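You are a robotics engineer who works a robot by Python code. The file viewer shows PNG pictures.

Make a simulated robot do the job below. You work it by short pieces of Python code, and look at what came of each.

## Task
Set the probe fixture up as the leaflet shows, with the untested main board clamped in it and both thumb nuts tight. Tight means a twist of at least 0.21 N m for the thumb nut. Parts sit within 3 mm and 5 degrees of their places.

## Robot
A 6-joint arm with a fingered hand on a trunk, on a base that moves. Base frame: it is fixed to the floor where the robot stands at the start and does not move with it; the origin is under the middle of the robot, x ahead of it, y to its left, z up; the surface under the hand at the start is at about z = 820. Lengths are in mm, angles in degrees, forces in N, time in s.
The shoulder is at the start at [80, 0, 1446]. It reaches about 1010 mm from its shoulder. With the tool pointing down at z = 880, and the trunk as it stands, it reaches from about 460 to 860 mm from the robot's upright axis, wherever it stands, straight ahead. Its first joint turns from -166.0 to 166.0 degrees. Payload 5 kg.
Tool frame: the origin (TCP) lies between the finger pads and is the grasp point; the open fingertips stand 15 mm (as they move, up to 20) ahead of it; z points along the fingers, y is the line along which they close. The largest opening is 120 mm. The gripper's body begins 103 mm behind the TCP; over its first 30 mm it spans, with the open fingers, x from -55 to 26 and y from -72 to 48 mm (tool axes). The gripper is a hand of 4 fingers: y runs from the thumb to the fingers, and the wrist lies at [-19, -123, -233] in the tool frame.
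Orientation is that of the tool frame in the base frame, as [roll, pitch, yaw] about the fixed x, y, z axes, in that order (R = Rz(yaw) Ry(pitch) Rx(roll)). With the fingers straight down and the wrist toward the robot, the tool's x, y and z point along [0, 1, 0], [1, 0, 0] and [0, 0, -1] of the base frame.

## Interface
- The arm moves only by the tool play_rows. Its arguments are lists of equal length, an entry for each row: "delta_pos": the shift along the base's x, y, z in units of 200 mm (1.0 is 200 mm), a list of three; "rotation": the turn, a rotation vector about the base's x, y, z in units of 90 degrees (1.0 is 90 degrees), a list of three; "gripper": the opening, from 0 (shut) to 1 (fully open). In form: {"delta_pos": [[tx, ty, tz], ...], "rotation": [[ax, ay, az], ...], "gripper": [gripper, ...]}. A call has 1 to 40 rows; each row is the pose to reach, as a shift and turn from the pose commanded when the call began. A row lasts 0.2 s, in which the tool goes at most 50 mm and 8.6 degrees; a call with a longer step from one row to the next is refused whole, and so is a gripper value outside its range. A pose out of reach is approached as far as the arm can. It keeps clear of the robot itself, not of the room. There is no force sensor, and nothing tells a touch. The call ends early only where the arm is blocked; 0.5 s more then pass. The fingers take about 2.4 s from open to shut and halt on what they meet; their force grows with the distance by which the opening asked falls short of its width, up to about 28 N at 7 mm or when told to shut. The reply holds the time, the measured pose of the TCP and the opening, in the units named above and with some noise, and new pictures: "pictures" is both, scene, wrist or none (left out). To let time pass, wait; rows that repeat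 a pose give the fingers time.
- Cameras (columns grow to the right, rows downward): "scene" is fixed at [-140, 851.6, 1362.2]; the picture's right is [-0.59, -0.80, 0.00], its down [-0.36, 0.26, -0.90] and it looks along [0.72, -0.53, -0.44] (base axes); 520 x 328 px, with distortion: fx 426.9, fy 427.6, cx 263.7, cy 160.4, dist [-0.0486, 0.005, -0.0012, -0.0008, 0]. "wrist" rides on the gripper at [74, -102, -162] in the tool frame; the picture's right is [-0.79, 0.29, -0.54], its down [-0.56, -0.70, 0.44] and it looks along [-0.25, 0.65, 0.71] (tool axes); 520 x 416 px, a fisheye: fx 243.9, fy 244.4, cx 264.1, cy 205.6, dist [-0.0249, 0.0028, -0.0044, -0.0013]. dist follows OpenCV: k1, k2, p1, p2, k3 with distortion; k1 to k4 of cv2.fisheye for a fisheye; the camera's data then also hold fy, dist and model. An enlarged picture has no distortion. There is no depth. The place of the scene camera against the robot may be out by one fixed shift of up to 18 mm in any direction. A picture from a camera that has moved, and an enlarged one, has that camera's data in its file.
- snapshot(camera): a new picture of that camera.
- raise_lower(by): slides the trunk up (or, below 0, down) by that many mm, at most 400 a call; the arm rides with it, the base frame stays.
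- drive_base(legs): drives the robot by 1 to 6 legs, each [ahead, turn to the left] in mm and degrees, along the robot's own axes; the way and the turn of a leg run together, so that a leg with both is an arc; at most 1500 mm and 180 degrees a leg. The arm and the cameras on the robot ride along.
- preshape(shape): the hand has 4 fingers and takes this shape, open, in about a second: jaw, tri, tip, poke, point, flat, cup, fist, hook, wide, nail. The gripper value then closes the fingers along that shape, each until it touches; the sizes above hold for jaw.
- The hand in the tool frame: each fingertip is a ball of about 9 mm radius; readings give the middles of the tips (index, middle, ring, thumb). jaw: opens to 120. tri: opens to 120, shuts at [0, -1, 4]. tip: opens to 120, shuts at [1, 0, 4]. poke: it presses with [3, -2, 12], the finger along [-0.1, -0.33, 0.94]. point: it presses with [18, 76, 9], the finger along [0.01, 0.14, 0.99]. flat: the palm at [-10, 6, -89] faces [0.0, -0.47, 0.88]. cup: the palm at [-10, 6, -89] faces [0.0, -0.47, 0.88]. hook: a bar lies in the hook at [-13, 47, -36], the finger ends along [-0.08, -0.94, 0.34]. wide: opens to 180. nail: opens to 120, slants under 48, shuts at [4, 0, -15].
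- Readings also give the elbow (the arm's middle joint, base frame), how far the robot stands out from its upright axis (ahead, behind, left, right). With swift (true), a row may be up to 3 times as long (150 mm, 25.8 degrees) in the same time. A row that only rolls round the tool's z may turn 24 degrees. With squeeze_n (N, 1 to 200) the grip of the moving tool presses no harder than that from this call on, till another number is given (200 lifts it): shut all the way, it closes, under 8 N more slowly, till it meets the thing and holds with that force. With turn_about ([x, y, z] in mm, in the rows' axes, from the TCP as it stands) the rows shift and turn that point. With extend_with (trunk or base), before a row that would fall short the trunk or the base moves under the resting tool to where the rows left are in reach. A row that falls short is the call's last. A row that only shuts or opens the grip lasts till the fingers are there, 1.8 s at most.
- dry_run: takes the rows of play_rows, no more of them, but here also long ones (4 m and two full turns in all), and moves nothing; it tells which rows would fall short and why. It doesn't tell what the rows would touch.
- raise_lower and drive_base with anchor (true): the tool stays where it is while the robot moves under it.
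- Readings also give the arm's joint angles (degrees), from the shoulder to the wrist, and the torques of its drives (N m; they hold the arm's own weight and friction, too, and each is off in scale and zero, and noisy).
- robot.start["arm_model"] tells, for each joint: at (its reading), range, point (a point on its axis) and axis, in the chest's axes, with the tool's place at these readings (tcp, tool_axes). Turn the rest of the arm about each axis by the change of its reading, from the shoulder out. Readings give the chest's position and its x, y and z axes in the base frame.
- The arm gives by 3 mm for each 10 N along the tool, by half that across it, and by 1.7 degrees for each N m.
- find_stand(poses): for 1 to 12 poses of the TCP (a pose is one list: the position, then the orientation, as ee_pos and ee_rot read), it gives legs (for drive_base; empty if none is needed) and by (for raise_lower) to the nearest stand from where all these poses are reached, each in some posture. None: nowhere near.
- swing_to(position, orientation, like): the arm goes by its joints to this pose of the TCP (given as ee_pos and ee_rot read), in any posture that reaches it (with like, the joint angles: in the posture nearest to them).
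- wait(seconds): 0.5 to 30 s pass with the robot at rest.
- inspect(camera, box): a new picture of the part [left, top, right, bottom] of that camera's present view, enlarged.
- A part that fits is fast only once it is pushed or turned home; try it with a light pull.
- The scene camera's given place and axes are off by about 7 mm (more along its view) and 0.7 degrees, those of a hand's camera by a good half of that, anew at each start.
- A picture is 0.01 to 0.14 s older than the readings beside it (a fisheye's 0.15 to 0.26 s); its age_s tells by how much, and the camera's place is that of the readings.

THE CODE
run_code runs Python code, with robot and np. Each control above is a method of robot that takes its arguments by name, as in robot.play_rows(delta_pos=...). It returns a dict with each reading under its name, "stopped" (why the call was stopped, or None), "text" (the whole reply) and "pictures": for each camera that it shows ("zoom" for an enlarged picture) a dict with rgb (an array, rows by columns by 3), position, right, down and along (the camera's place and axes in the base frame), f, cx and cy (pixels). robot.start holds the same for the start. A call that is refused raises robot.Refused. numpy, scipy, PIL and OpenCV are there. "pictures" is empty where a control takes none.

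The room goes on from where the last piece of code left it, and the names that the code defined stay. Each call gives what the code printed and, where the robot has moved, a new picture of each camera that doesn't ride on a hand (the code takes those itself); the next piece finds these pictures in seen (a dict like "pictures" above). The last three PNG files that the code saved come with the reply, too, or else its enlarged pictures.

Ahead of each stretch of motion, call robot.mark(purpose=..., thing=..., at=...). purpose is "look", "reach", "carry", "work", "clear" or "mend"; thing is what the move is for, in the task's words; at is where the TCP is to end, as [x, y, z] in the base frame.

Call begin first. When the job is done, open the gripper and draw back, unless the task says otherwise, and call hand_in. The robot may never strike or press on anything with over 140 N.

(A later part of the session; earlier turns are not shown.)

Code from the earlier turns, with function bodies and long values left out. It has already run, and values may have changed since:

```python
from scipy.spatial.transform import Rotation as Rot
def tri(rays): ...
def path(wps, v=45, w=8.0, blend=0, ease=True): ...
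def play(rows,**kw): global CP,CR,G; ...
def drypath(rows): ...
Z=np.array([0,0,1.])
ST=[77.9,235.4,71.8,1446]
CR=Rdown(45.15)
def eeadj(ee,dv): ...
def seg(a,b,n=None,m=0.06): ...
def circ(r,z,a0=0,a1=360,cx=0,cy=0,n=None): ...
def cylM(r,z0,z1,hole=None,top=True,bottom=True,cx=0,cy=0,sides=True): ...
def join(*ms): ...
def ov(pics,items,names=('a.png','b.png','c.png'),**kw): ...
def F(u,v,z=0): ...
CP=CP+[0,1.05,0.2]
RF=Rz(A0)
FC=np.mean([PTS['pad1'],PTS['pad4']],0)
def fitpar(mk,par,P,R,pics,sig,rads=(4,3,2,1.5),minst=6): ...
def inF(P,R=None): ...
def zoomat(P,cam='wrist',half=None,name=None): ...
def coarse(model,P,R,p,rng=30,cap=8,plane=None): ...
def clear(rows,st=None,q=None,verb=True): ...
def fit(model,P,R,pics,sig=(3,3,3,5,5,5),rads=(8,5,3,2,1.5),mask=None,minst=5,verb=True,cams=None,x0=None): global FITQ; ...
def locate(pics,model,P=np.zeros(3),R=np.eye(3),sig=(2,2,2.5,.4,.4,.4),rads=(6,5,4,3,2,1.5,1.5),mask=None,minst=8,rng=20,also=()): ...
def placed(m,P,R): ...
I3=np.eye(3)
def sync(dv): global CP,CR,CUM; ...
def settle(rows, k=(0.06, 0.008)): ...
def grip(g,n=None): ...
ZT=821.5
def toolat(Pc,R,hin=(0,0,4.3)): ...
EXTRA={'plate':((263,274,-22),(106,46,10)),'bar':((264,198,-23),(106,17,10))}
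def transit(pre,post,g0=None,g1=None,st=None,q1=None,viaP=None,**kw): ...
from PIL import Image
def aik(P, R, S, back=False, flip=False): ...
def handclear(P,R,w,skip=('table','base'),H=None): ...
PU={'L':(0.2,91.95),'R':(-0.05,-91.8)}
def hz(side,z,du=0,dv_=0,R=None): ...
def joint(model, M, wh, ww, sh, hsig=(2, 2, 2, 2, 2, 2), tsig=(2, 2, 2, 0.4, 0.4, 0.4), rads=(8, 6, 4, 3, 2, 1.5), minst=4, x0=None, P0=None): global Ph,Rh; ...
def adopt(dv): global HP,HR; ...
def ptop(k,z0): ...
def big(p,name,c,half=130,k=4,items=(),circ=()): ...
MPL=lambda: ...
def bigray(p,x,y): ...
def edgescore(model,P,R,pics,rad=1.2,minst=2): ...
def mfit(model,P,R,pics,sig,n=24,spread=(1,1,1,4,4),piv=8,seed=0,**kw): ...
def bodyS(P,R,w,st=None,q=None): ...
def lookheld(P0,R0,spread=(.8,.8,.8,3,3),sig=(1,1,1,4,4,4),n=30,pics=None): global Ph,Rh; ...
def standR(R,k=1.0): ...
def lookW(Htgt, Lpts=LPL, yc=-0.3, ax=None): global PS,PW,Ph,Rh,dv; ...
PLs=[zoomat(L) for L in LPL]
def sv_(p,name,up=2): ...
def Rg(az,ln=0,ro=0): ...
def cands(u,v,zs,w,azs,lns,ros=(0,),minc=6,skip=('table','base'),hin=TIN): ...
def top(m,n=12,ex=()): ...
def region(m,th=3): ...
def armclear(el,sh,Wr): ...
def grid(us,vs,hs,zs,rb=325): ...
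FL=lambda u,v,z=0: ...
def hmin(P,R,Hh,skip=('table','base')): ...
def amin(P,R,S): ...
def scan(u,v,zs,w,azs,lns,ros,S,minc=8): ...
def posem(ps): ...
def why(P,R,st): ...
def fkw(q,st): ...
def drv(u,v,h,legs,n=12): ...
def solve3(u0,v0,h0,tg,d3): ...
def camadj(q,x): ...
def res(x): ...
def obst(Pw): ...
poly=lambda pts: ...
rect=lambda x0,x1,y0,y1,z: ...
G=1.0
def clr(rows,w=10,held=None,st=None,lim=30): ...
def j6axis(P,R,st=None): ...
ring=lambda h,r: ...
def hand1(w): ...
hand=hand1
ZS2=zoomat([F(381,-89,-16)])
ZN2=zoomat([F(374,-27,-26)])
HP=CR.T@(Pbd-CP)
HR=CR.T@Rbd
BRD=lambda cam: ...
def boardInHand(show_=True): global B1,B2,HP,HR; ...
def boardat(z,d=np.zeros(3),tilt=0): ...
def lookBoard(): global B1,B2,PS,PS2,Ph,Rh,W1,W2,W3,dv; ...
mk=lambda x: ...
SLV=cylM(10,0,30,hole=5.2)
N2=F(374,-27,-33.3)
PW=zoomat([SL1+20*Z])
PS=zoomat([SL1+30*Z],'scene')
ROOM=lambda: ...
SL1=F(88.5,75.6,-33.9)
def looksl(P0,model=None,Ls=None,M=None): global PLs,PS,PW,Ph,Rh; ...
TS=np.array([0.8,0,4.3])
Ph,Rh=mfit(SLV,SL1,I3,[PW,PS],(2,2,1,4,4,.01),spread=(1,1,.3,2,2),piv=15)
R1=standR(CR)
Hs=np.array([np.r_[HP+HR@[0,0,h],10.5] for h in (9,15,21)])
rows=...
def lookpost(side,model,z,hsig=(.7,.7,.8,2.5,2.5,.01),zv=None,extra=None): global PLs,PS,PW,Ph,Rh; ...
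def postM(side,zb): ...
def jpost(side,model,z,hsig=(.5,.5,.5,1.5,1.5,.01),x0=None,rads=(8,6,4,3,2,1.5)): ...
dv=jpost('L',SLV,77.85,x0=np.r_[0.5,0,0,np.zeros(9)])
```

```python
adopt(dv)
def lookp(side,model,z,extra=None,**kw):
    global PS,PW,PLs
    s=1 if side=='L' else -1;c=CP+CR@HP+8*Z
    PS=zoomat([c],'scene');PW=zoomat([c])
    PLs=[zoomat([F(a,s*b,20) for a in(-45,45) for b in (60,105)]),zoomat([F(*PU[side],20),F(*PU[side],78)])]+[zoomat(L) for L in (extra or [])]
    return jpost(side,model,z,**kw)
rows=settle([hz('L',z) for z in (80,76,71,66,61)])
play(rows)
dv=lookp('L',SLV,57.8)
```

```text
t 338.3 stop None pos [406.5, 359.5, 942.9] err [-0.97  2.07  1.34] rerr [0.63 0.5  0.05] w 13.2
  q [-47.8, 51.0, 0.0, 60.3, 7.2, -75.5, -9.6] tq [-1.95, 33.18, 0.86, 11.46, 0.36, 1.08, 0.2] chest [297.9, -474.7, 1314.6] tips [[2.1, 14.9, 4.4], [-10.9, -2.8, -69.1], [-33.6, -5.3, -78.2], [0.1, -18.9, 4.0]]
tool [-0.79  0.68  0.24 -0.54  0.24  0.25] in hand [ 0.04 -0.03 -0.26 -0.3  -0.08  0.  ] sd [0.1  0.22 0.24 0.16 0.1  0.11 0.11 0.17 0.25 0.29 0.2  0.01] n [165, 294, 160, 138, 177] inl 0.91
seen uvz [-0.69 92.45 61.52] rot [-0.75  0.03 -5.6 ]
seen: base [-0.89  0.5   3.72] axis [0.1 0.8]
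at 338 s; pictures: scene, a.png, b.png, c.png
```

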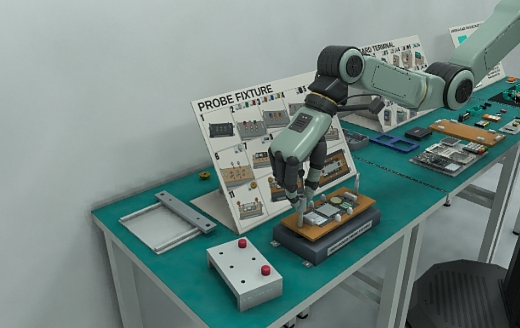

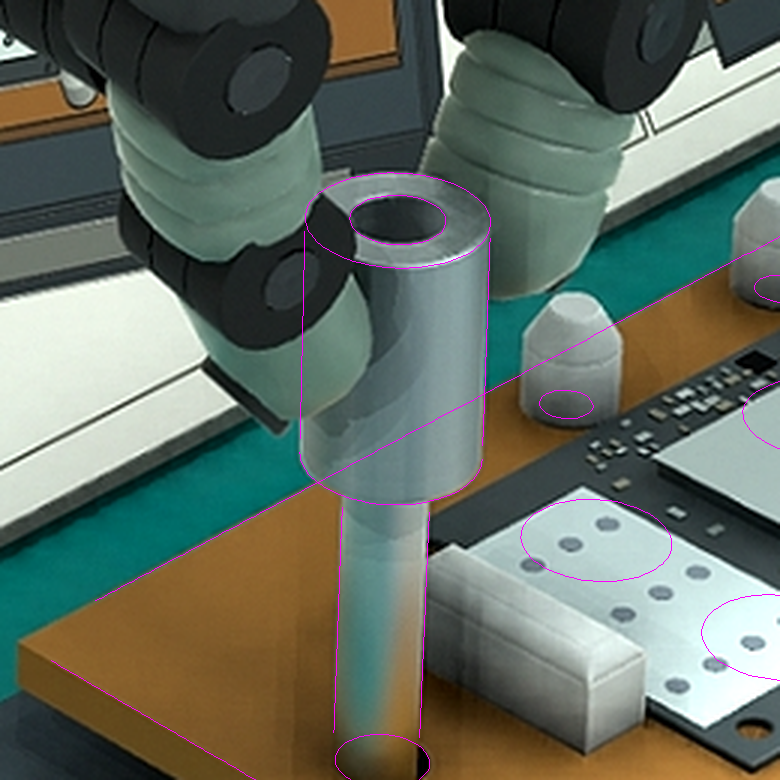

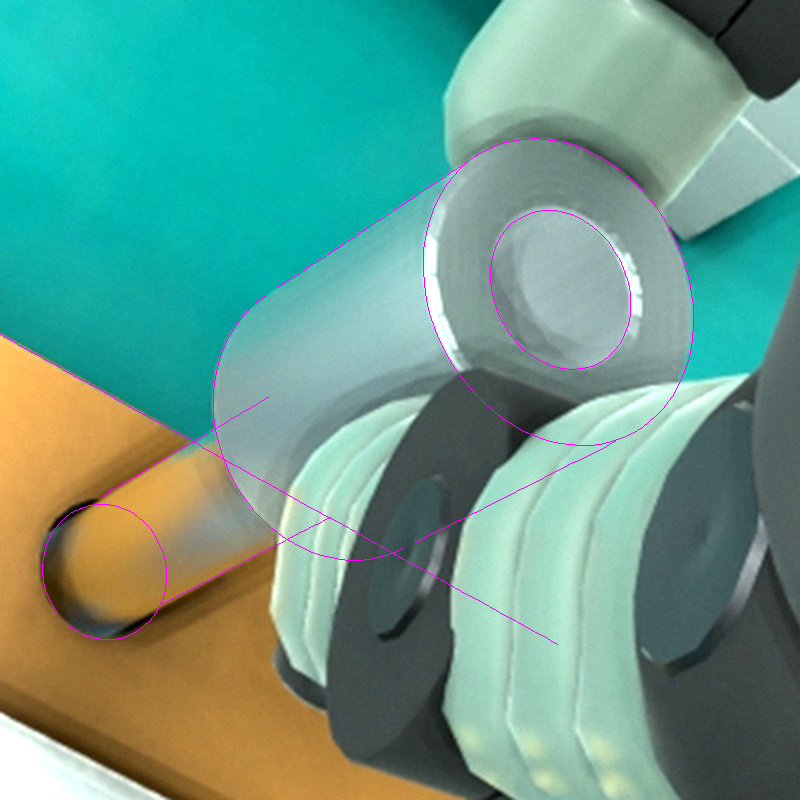

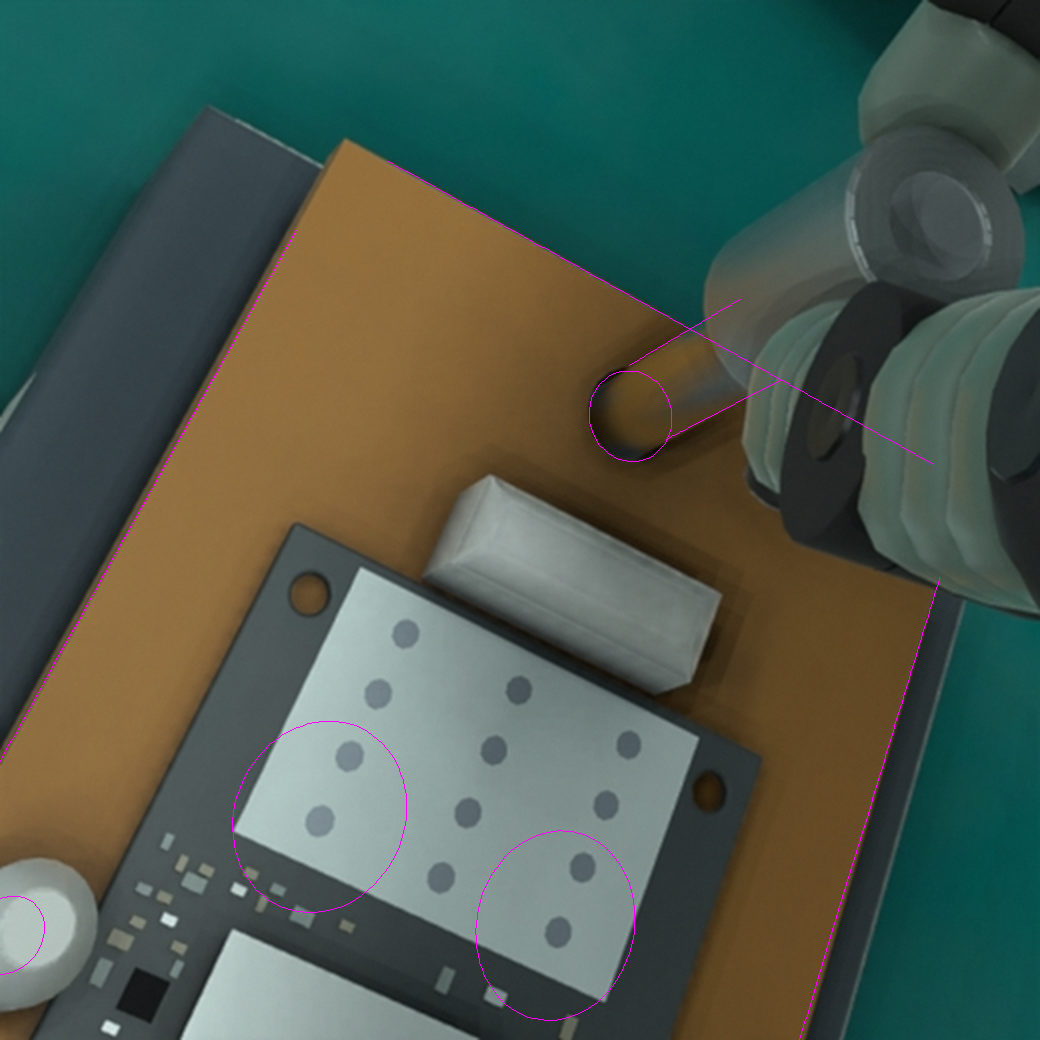

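```python
adopt(dv)
R1=standR(CR,0.7)
rows=settle([hz('L',z,du=-0.15,dv_=0.1,R=R1) for z in (60,58,55,51)])
play(rows)
dv=lookp('L',SLV,20.1)
```

```text
t 339.6 stop None pos [407.3, 357.2, 931.1] err [-0.16 -0.35 -0.2 ] rerr [ 0.96 -0.03 -0.1 ] w 13.2
  q [-47.7, 50.0, 0.0, 60.3, 7.1, -74.1, -9.9] tq [-1.85, 33.84, 0.94, 11.17, 0.26, 1.05, 0.15] chest [297.9, -474.7, 1314.6] tips [[2.1, 14.9, 4.4], [-10.9, -2.8, -69.1], [-33.6, -5.3, -78.2], [1.1, -18.9, 3.3]]
tool [ 1.05 -0.6  -0.74 -0.11 -0.33 -0.06] in hand [ 1.25  0.29  0.01 -0.37  2.76 -0.  ] sd [0.1  0.23 0.23 0.19 0.12 0.11 0.12 0.16 0.25 0.26 0.22 0.01] n [164, 271, 122, 109, 167] inl 0.92
seen uvz [-0.07 91.61 50.24] rot [-0.04  2.45 -5.71]
seen: base [-0.27 -0.34 30.14] axis [ 2.4 -0.1]
at 340 s; pictures: scene, a.png, b.png, c.png
```

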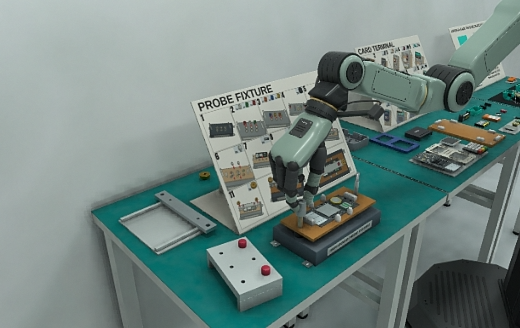

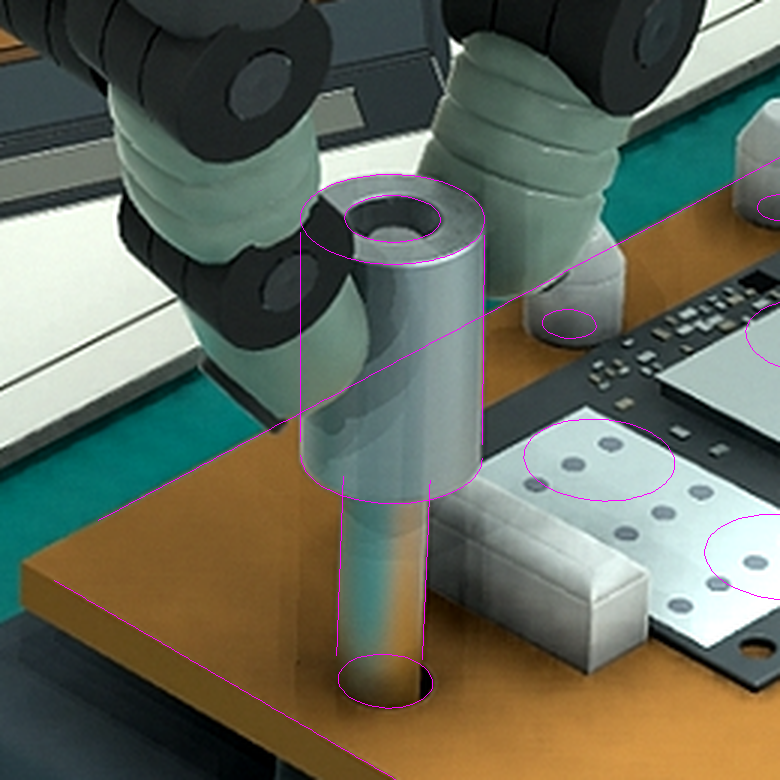

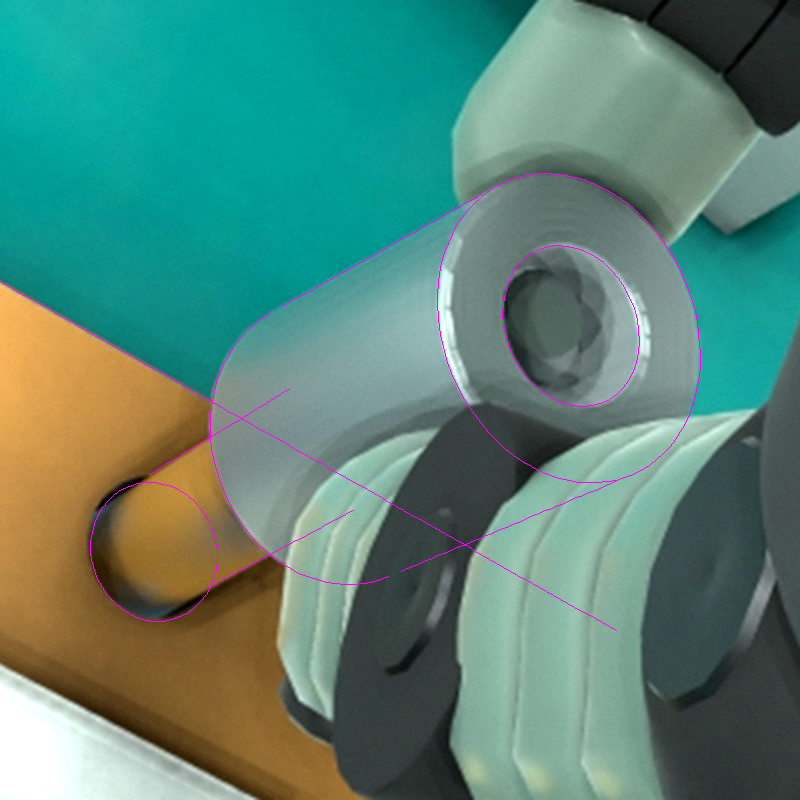

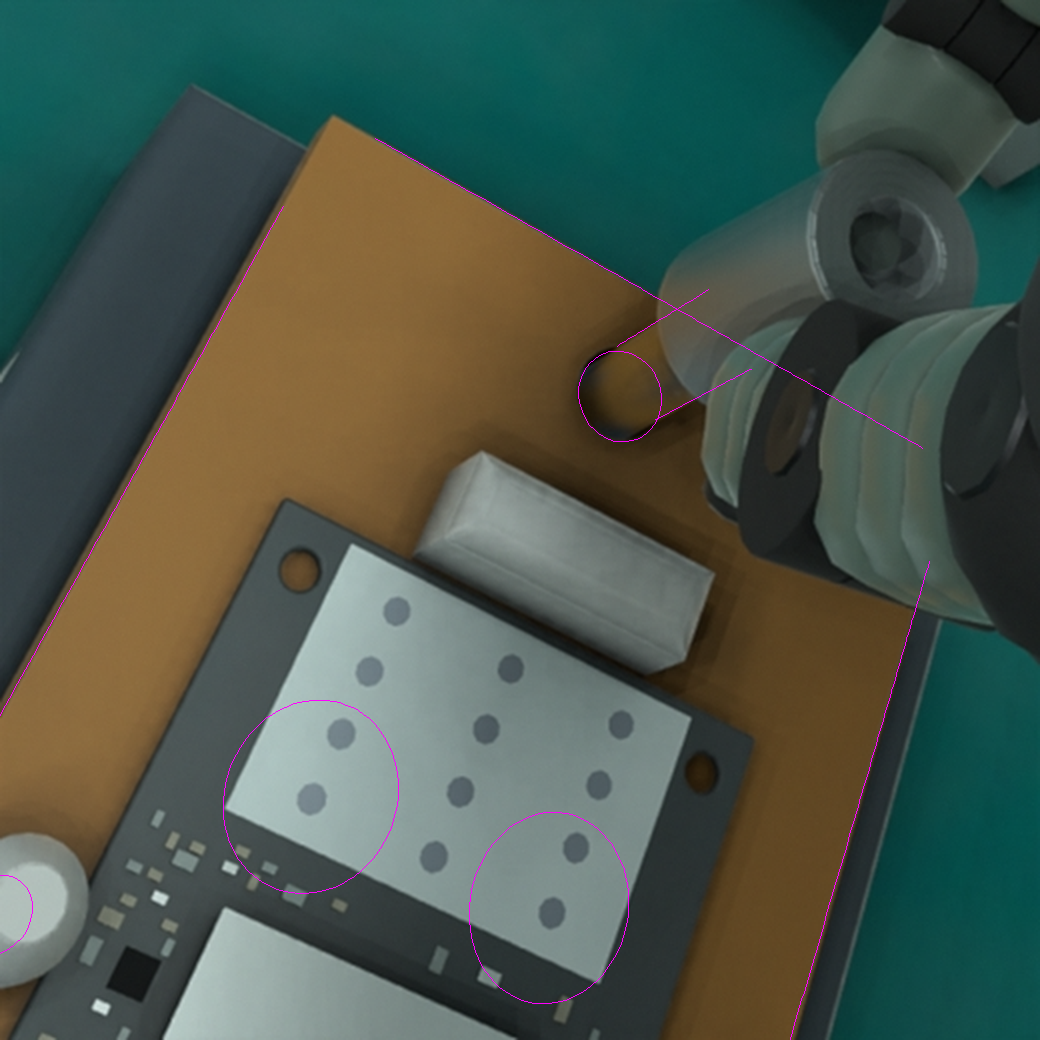

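```python
sync(dv)
Pd=CP+RF@[-0.75,0.35,0]
for zb in (30,26,23,20.1):
    P=Pd+(zb-50.24)*Z
    for w in (16,30):
        H=hand(w);o=obst(H[:,:3]@CR.T+P);print(zb,w,[(k,round(float((o[k]-H[:,3]).min()),1),H[int((o[k]-H[:,3]).argmin())].round().tolist()) for k in('postL','stopL')])
```

```text
30 16 [('postL', 1.9, [0.0, -17.0, 4.0, 10.0]), ('stopL', 10.7, [0.0, -17.0, 4.0, 10.0])]
30 30 [('postL', 8.2, [-13.0, 4.0, -40.0, 11.0]), ('stopL', 10.6, [0.0, -24.0, 4.0, 10.0])]
26 16 [('postL', 1.9, [0.0, -17.0, 4.0, 10.0]), ('stopL', 6.8, [0.0, -17.0, 4.0, 10.0])]
26 30 [('postL', 5.4, [-13.0, 4.0, -40.0, 11.0]), ('stopL', 6.6, [0.0, -24.0, 4.0, 10.0])]
23 16 [('postL', 1.9, [0.0, -17.0, 4.0, 10.0]), ('stopL', 3.9, [0.0, -17.0, 4.0, 10.0])]
23 30 [('postL', 3.6, [-13.0, 4.0, -40.0, 11.0]), ('stopL', 3.6, [0.0, -24.0, 4.0, 10.0])]
20.1 16 [('postL', 1.9, [0.0, -17.0, 4.0, 10.0]), ('stopL', 1.1, [0.0, -17.0, 4.0, 10.0])]
20.1 30 [('postL', 2.3, [-13.0, 4.0, -40.0, 11.0]), ('stopL', 0.7, [0.0, -24.0, 4.0, 10.0])]
at 340 s; pictures: none, as the robot has not moved
```

```python
rows=[(Pd+(zb-50.24)*Z,CR,0) for zb in (47,41,34,28,24.5,23.2)]
play(rows);robot.mark(purpose='clear',thing='first grey sleeve',at=[float(x) for x in CP+55*Z]);grip(32/120)
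PS=zoomat([F(0,92,40)],'scene');big(PS,'a.png',F(0,92,40),130,3,[(SLV,F(*PU['L'],20.1),I3)])
Ph,_=mfit(SLV,F(381,-89.5,-33.3),I3,[ZS2],(3,3,.3,.01,.01,.01),spread=(2,2,0,0,0));print(inF(Ph));big(ZS2,'b.png',Ph+15*Z,130,3,[(SLV,Ph,I3)])
```

```text
t 341.3 stop None pos [406.7, 357.7, 904.0] err [-1.02  0.48  0.49] rerr [ 1.07  0.3  -0.04] w 13.2
  q [-47.8, 49.0, 0.0, 57.7, 7.2, -70.5, -10.3] tq [-1.91, 34.09, 0.82, 11.49, 0.4, 1.23, 0.15] chest [297.9, -474.7, 1314.6] tips [[2.1, 14.9, 4.4], [-10.9, -2.8, -69.1], [-33.6, -5.3, -78.2], [1.1, -18.9, 3.3]]
t 343.0 stop None pos [406.7, 357.9, 904.2] err [-1.02  0.68  0.69] rerr [ 1.17  0.31 -0.04] w 29.7
  q [-47.8, 49.0, 0.0, 57.7, 7.2, -70.5, -10.3] tq [-1.82, 33.22, 0.79, 11.32, 0.4, 1.12, 0.14] chest [297.9, -474.7, 1314.6] tips [[1.0, 24.3, 4.9], [-11.3, -5.4, -58.2], [-33.0, -8.1, -66.5], [0.1, -26.0, 4.0]]
1389.26 [-385.7  -167.35   82.72] [  0.5  -1.3 -57.3]
1381.8 [-385.66 -167.42   82.71] [  0.5  -1.3 -57.3]
1381.4 [-385.65 -167.43   82.7 ] [  0.5  -1.3 -57.3]
1381.4 [-385.66 -167.42   82.71] [  0.5  -1.3 -57.3]
uvz [381.26 -88.31 -33.42]
at 343 s; pictures: scene, a.png, b.png
```

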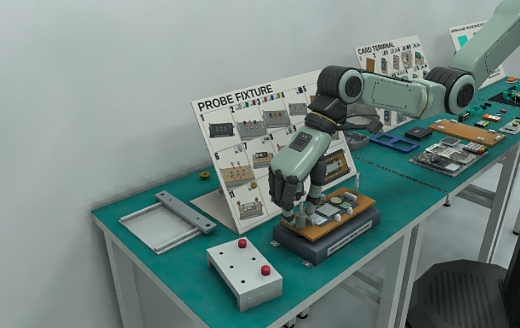

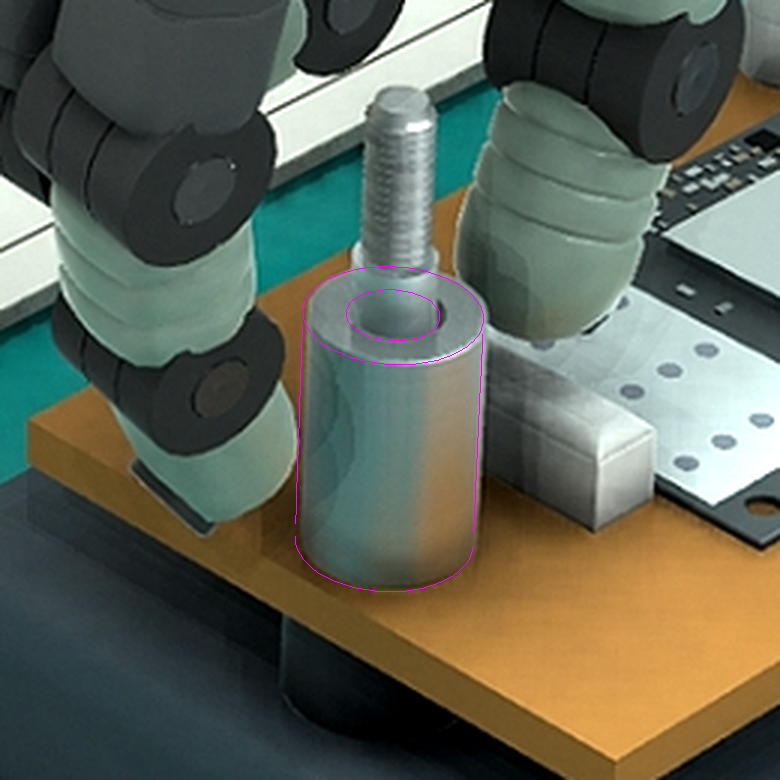

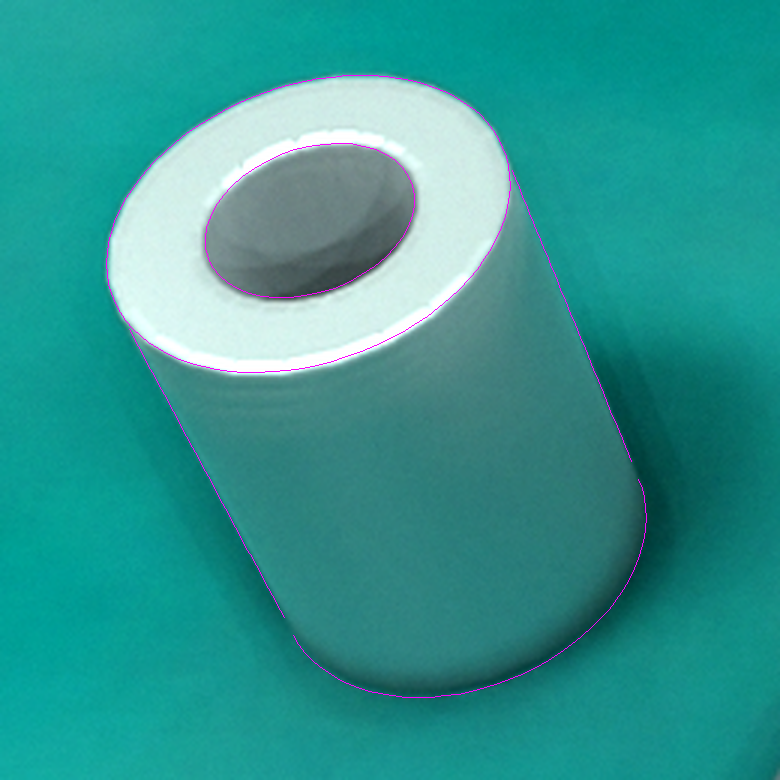

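```python
SL2=F(381.3,-88.3,-33.4);EXTRA['sleeve2']=((381.3,-88.3,-18.3),(10,10,15));EXTRA['slvL']=((0.2,92,35),(9,9,15));EXTRA['nut2']=((374,-27,-26),(15,15,7.5));EXTRA['nut1']=((383.5,54,-26),(15,15,7.5))
for az,ln,ro in ((135,-44,0),(130,-42,0),(125,-40,0),(130,-46,0),(120,-36,0),(120,-44,0)):
    R=Rg(az,ln,ro);out=[]
    for dz in (0,35):
        P=toolat(SL2+(23+dz)*Z,R,TS);c=handclear(P,R,42,skip=('sleeve2',));k=sorted(c,key=c.get)[:3];out.append(([(a,c[a]) for a in k],why(P,R,ST)))
    print(az,ln,ro,out)
```

```text
135 -44 0 [([('bstand', 9.2), ('table', 13.7), ('nut2', 17.0)], 'leaf 38@15 q[ -10   39   58   46  -65 -118]'), ([('wall', 33.2), ('leafsup', 36.6), ('bstand', 39.6)], 'leaf 29@16 q[ -10   40   63   44  -69 -114]')]
130 -42 0 [([('bstand', 8.4), ('table', 13.7), ('nut2', 15.4)], 'leaf 27@16 q[ -11   38   61   41  -64 -111]'), ([('wall', 35.1), ('leaf', 35.4), ('leafsup', 37.7)], 'leaf 18@17 q[ -11   39   66   40  -68 -107]')]
125 -40 0 [([('bstand', 7.7), ('table', 13.6), ('nut2', 13.9)], 'leaf 15@16 q[ -12   38   63   37  -63 -103]'), ([('leaf', 23.6), ('leafsup', 36.5), ('wall', 37.1)], 'leaf 6@17 q[-12  39  67  36 -67 -99]')]
130 -46 0 [([('bstand', 8.1), ('table', 13.7), ('nut2', 15.4)], 'leaf 31@16 q[ -11   36   63   43  -61 -113]'), ([('leaf', 30.2), ('leafsup', 30.5), ('wall', 35.2)], 'leaf 21@17 q[ -11   37   68   41  -65 -109]')]
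120 -36 0 [([('bstand', 6.7), ('nut2', 12.6), ('table', 13.6)], 'leaf 3@16 q[-13  39  62  33 -63 -94]'), ([('leaf', 19.3), ('bstand', 38.1), ('nut2', 38.8)], 'leaf -5@17 q[-13  40  67  31 -67 -91]')]
120 -44 0 [([('bstand', 6.7), ('nut2', 12.7), ('table', 13.7)], 'leaf 7@17 q[-14  34  68  33 -57 -99]'), ([('leaf', 0.8), ('leafsup', 24.3), ('bstand', 38.2)], 'leaf -3@18 q[-14  35  72  31 -61 -95]')]
at 343 s; pictures: none, as the robot has not moved
```

```python
Rs2=Rg(137,-44);Pg2=toolat(SL2+23*Z,Rs2,TS)
pre=[(CP+58*Z,CR,G,25)]
Pq=Pg2+RF@[-6,-32,30]
post=[(Pg2+RF@[-5,-150,60],Rs2,42/120),(Pq,Rs2,42/120,30)]
rows=transit(pre,post,G,42/120,viaP=[(F(0,-230,150),Rg(110,-20)),(F(230,-440,110),Rg(135,-40))],margin=35)
rows=settle(rows);clr(rows,w=42,lim=40);b,qs,e=clear(rows);print(len(rows),drypath(rows))
for r_ in rows[::2]: print(inF(r_[0]))
```

```text
plan cost 679.5 lim 0.0 len 702.0 {'leaf': 33.3, 'wall': 31.6, 'leaf2': 31.6}
{'leaf': (29.3, 16, 14), 'wall': (32.6, 17, 15), 'leafsup': (10.3, 22, 14), 'postL': (7.4, 0, 39), 'leaf2': (30.3, 18, 95), 'plateF': (21.2, 0, 15), 'stopL': (9.7, 0, 15), 'sleeve2': (20.1, 25, 0), 'bstand': (31.7, 25, 15), 'boardF': (14.7, 0, 15), 'slvL': (10.1, 0, 15)}
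clear {'leafsup': (11.9, 21, 14), 'postL': (9.8, 0, 15), 'leaf2': (23.8, 18, 94), 'plateF': (26.8, 0, 15), 'stopL': (15.3, 0, 15), 'sleeve2': (20.1, 25, 0), 'boardF': (20.7, 0, 15), 'slvL': (6.6, 0, 15)} ikerr 0.0001 qend [  -7.   36.    0.   69.   46.  -74. -116.] J6 min -101.0
26 every row is in reach
uvz [ 1.78 92.96 60.26]
uvz [  7.01  89.42 109.77]
uvz [ 54.55  57.03 169.14]
uvz [110.83  19.47 222.86]
uvz [175.09 -20.1  264.53]
uvz [247.62 -61.98 282.37]
uvz [ 316.68 -106.75  261.27]
uvz [ 363.57 -152.15  206.15]
uvz [ 382.91 -195.92  134.91]
uvz [ 377.08 -232.13   64.1 ]
uvz [ 374.24 -191.35   40.86]
uvz [ 373.77 -135.49   26.66]
uvz [ 373.66 -122.16   23.27]
at 343 s; pictures: scene
```

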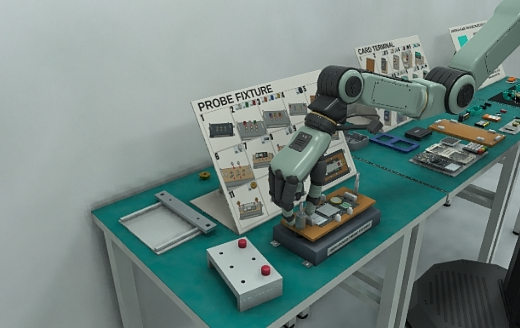

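```python
res=[]
for az in (130,137,145,152):
  for ln in (-30,-37,-44):
    for du in (0,8,16):
      for dz in (30,45,60):
        R=Rg(az,ln);m=1e9;kk=None
        for dv_ in (-150,-120,-90,-60):
            P=Pg2+RF@[du,dv_,dz];Q,ok,el,sh,Wr=aik(P,R,[ST])
            if not ok[0] or Q[0][3]<20: m=-99;break
            S_=bodyS(P,R,42);o=obst(S_[:,:3])
            for k in ('leaf','wall','leafsup','leaf2','bstand'):
                x=(o[k]-S_[:,3]).min()
                if x<m:m,kk=x,(k,dv_)
        res.append((round(m,1),az,ln,du,dz,kk))
res.sort(key=lambda x:-x[0]);print(*res[:12],sep='\n')
```

```text
(np.float64(27.2), 130, -37, 8, 30, ('wall', -150))
(np.float64(27.2), 130, -37, 8, 45, ('wall', -150))
(np.float64(27.2), 130, -37, 8, 60, ('wall', -150))
(np.float64(27.1), 130, -37, 0, 60, ('leafsup', -90))
(np.float64(26.7), 130, -44, 8, 60, ('leafsup', -60))
(np.float64(23.9), 130, -37, 0, 45, ('leafsup', -90))
(np.float64(23.5), 130, -44, 8, 45, ('leafsup', -60))
(np.float64(21.6), 137, -44, 8, 30, ('leaf2', -150))
(np.float64(21.5), 137, -44, 8, 45, ('leaf2', -150))
(np.float64(21.5), 137, -44, 8, 60, ('leaf2', -150))
(np.float64(20.9), 137, -44, 0, 60, ('leafsup', -60))
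(np.float64(20.7), 130, -37, 0, 30, ('leafsup', -90))
at 343 s; pictures: none, as the robot has not moved
```

```python
Rs2=Rg(135,-43);Pg2=toolat(SL2+23*Z,Rs2,TS);Re_=Rg(131,-38)
post=[(Pg2+RF@[5,-125,62],Re_,42/120),(Pg2+RF@[5,-55,42],Rg(132,-40),42/120,32),(Pg2+RF@[0,-14,27],Rs2,42/120,22)]
rows=transit(pre,post,G,42/120,viaP=[(F(150,-10,260),Rg(100,-15)),(F(370,-170,240),Rg(125,-30))],margin=35)
rows=settle(rows);clr(rows,w=42,lim=40);b,qs,e=clear(rows);print(len(rows),drypath(rows))
for r_ in rows[::2]: print(inF(r_[0]))
```

```text
plan cost 594.2 lim 0.0 len 687.0 {'leaf': 34.2, 'wall': 28.6}
{'leaf': (31.4, 15, 60), 'wall': (29.3, 17, 15), 'leafsup': (25.2, 20, 60), 'postL': (7.7, 0, 39), 'plateF': (21.6, 0, 15), 'stopL': (10.1, 0, 15), 'sleeve2': (13.9, 24, 0), 'bstand': (28.8, 24, 15), 'boardF': (15.1, 0, 15), 'slvL': (10.2, 0, 15)}
clear {'wall': (29.2, 17, 101), 'leafsup': (25.6, 19, 14), 'postL': (9.8, 0, 15), 'plateF': (27.6, 0, 15), 'stopL': (16.1, 0, 15), 'sleeve2': (13.9, 24, 0), 'bstand': (28.8, 24, 15), 'boardF': (21.5, 0, 15), 'slvL': (6.9, 0, 15)} ikerr 0.0001 qend [  -9.   39.    0.   65.   44.  -71. -114.] J6 min -103.0
25 every row is in reach
uvz [ 1.78 92.96 61.06]
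uvz [  9.12  89.64 112.61]
uvz [ 64.32  62.56 173.74]
uvz [126.29  26.88 227.19]
uvz [193.68 -16.42 266.17]
uvz [265.66 -66.37 278.78]
uvz [ 331.23 -117.24  250.16]
uvz [ 372.78 -160.69  185.52]
uvz [ 386.74 -196.13  105.26]
uvz [ 384.64 -190.4    48.27]
uvz [ 383.34 -134.59   31.47]
uvz [ 379.71 -104.57   20.51]
uvz [ 379.64 -103.96   20.29]
at 343 s; pictures: scene
```

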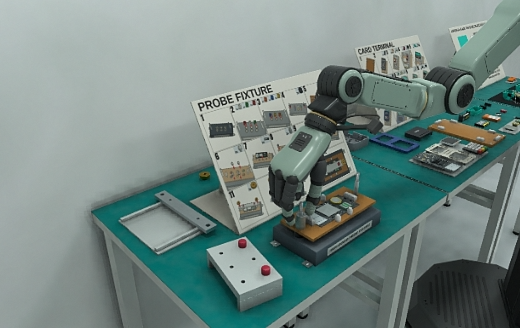

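```python
robot.mark(purpose='reach',thing='second grey sleeve',at=[float(x) for x in Pg2])
play(rows)
s=robot.snapshot(camera='wrist');Image.fromarray(np.asarray(s['pictures']['wrist']['rgb']).astype(np.uint8)).resize((1040,832)).save('c.png')
PW=zoomat([SL2+20*Z]);big(PW,'a.png',SL2+20*Z,200,2,[(SLV,SL2,I3)])
```

```text
t 348.3 stop None pos [801.6, 200.1, 876.2] err [-2.07  0.31  1.12] rerr [-0.05  0.89  0.67] w 40.8
  q [-8.5, 39.0, 0.0, 63.6, 45.1, -71.4, -114.3] tq [-1.48, 30.37, 0.67, 11.25, 1.53, 0.72, 0.19] chest [298.0, -474.8, 1314.6] tips [[0.1, 29.5, 5.0], [-12.2, -4.1, -55.8], [-33.0, -8.1, -66.5], [-0.4, -30.4, 4.2]]
at 348 s; pictures: scene, c.png, a.png
```

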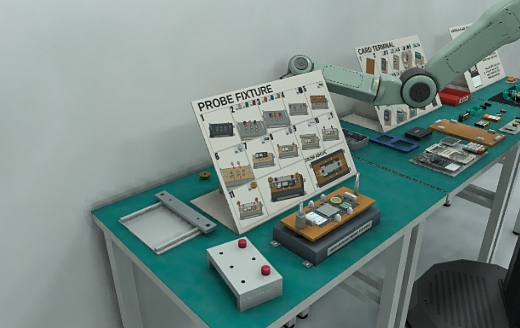

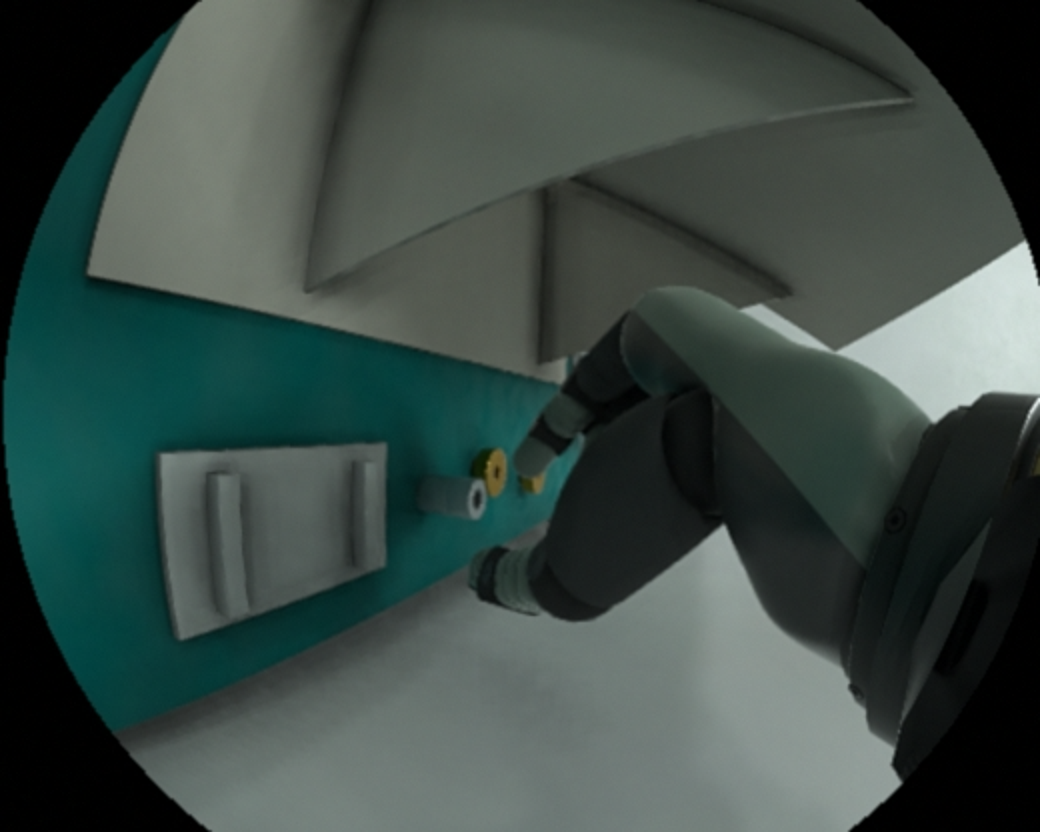

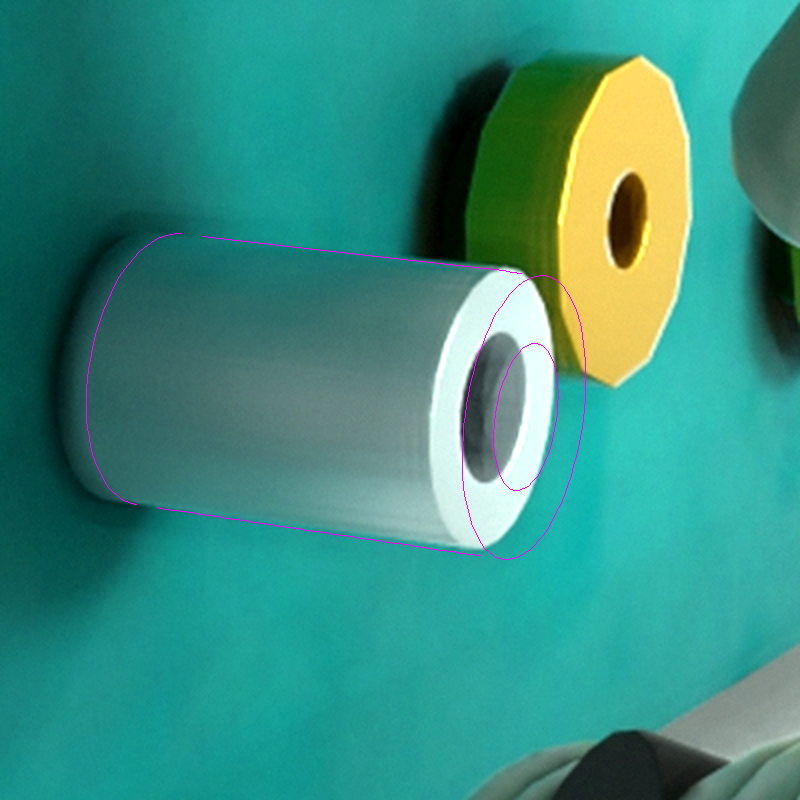

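```python
P0=coarse(SLV,SL2,I3,PW,25)
Ph,Rh=mfit(SLV,P0,I3,[PW],(4,4,4,.5,.5,.01),spread=(1.5,1.5,.5,0,0));print(inF(Ph,Rh));fit(SLV,Ph,Rh,[PW],sig=(4,4,4,.5,.5,.01),minst=2,rads=(2,1.5))
big(PW,'a.png',SL2+20*Z,200,2,[(SLV,Ph,Rh)])
ZN=zoomat([N2+8*Z]);big(ZN,'b.png',N2+8*Z,130,4)
big(ZN2,'c.png',N2+8*Z,130,4)
```

```text
1210.02 [29.03 10.64 50.78] [-38.8   0.4 -42.2]
1208.04 [28.96 10.7  50.76] [-38.9   0.4 -42.1]
1206.45 [29.03 10.65 50.81] [-38.7   0.4 -42.2]
1204.38 [29.04 10.63 50.78] [-38.7   0.4 -42.2]
uvz [381.59 -86.96 -36.65] rot [ 0.02 -0.55 -5.84]
fit d [ 0.08  0.18 -0.08  0.06 -0.21  0.  ] sd [0.13 0.63 0.29 0.24 0.2  0.01] n [242] inl 0.98
at 348 s; pictures: a.png, b.png, c.png
```

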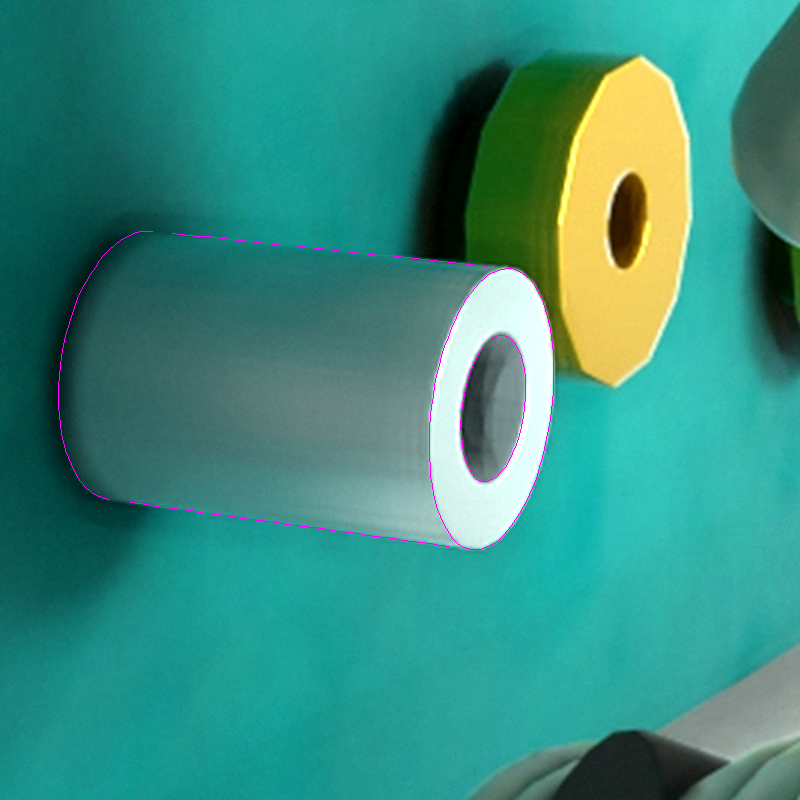

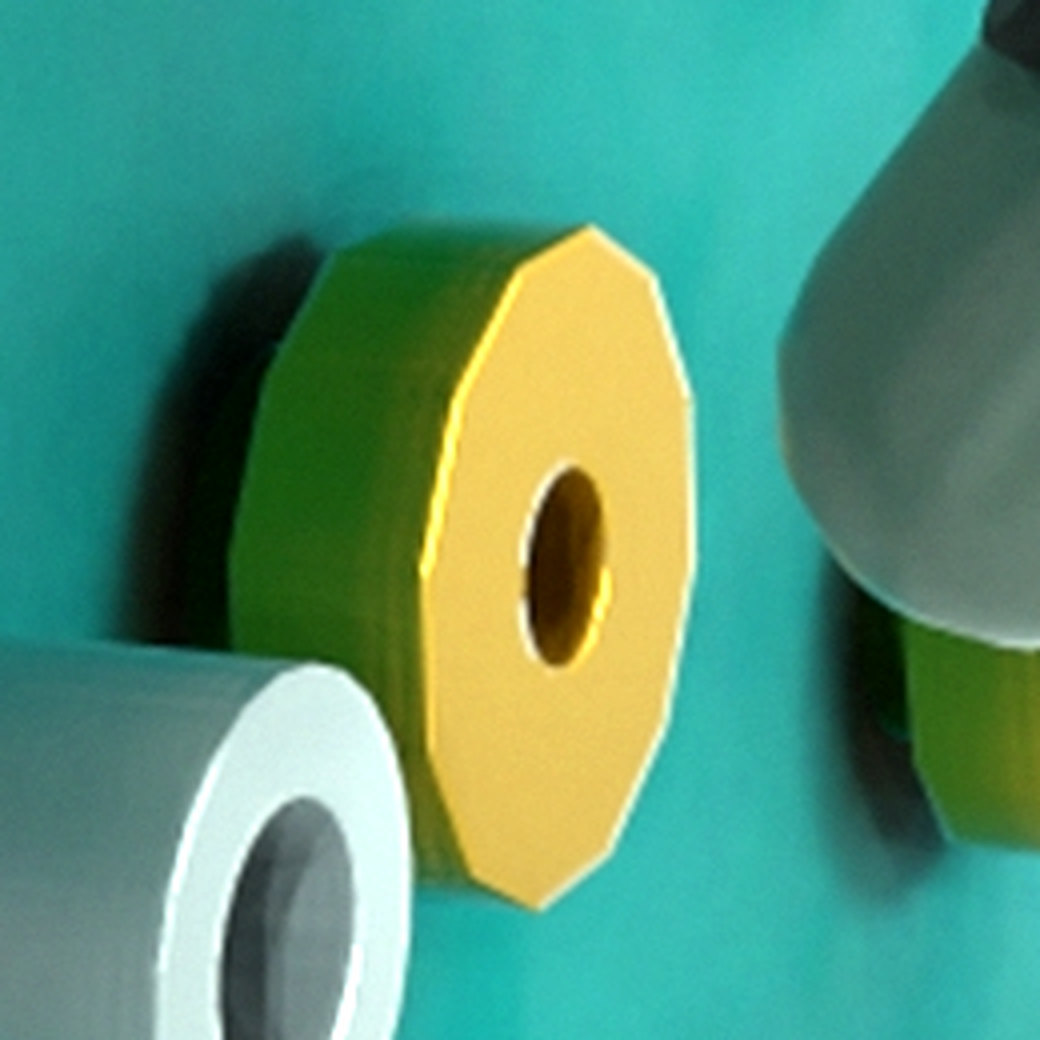

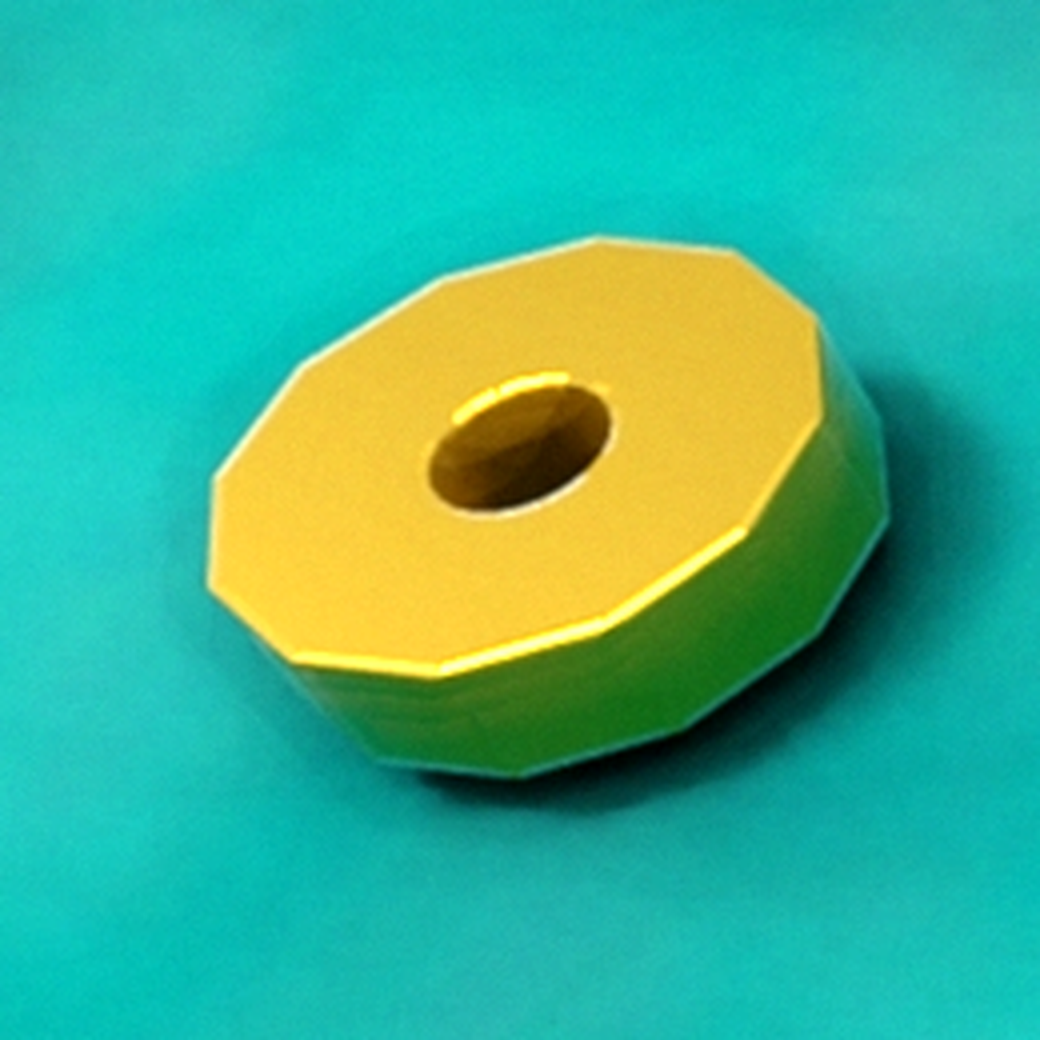

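```python
def toolfrom(Pseen,Rseen,Ptrue,Rtrue,pics=()):
    D=Rtrue@Rseen.T;Pt=Ptrue+D@(CP-Pseen);dv=np.r_[Pt-CP,Rot.from_matrix(D).as_rotvec(degrees=True)]
    for p in pics: p['dv']=dv
    print('tool true-cmd',dv);return dv
dv=toolfrom(Ph,Rh,SL2,I3,[PW,ZN])
def nutM(Rv=15.,z0=5.,z1=14.,hole=4.3,hub=None,cx=0,cy=0,a0=0):
    A=np.radians(a0+30*np.arange(13));V_=np.c_[cx+Rv*np.cos(A),cy+Rv*np.sin(A)]
    def m(cam):
        L=[circ(hole,z1,cx=cx,cy=cy)] if cam[2]>z1 else [];fr=[]
        for i in range(12):
            mid=(V_[i]+V_[i+1])/2;n=mid-[cx,cy];f=np.dot(cam[:2]-mid,n)>0;fr.append(f)
            if f or cam[2]>z1: L.append(seg((*V_[i],z1),(*V_[i+1],z1),n=9,m=0.1))
            if f: L.append(seg((*V_[i],z0),(*V_[i+1],z0),n=9,m=0.1))
        for i in range(12):
            if fr[i]!=fr[i-1]: L.append(seg((*V_[i],z0),(*V_[i],z1),n=9))
        return L
    return m
o1=bigray(ZN,565,565);o2=bigray(ZN2,520,448);print(tri([o1,o2])[1]);Pc=tri([o1,o2])[0];print(inF(Pc))
```

```text
tool true-cmd [ 0.39 -1.32  3.26 -0.04  0.55  0.  ]
[0.1897235304905413, 0.18972353049074767]
uvz [375.44 -28.49 -19.95]
at 348 s; pictures: none, as the robot has not moved
```

```python
N2=Pc.copy();N2[2]=ZT
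best=max(((edgescore(nutM(15,5,13.4,4.3,a0=a),N2,I3,[ZN,ZN2]),a) for a in range(0,30,2)));print(best)
par=fitpar(lambda x:nutM(x[0],x[1],x[2],x[3],cx=x[4],cy=x[5],a0=x[6]),[15,5,13.4,4.3,0,0,best[1]],N2,I3,[ZN,ZN2],[2,3,2,1,2,2,10],rads=(8,6,4,3,2,1.5),minst=3)
m=nutM(*par[:4],cx=par[4],cy=par[5],a0=par[6]);big(ZN,'b.png',N2+8*Z,130,4,[(join(m,cylM(9,0,4,top=False)),N2,I3)]);big(ZN2,'c.png',N2+8*Z,130,4,[(m,N2,I3)])
a=np.asarray(Image.open('b.png')).astype(float);Image.fromarray((255*(a/255)**0.45).astype(np.uint8)).save('b.png')
```

```text
(2101.92976139541, 2)
[15.06  4.63 13.59  4.23 -0.08 -0.31  1.23] inl 0.6715328467153284
at 348 s; pictures: c.png, b.png
```

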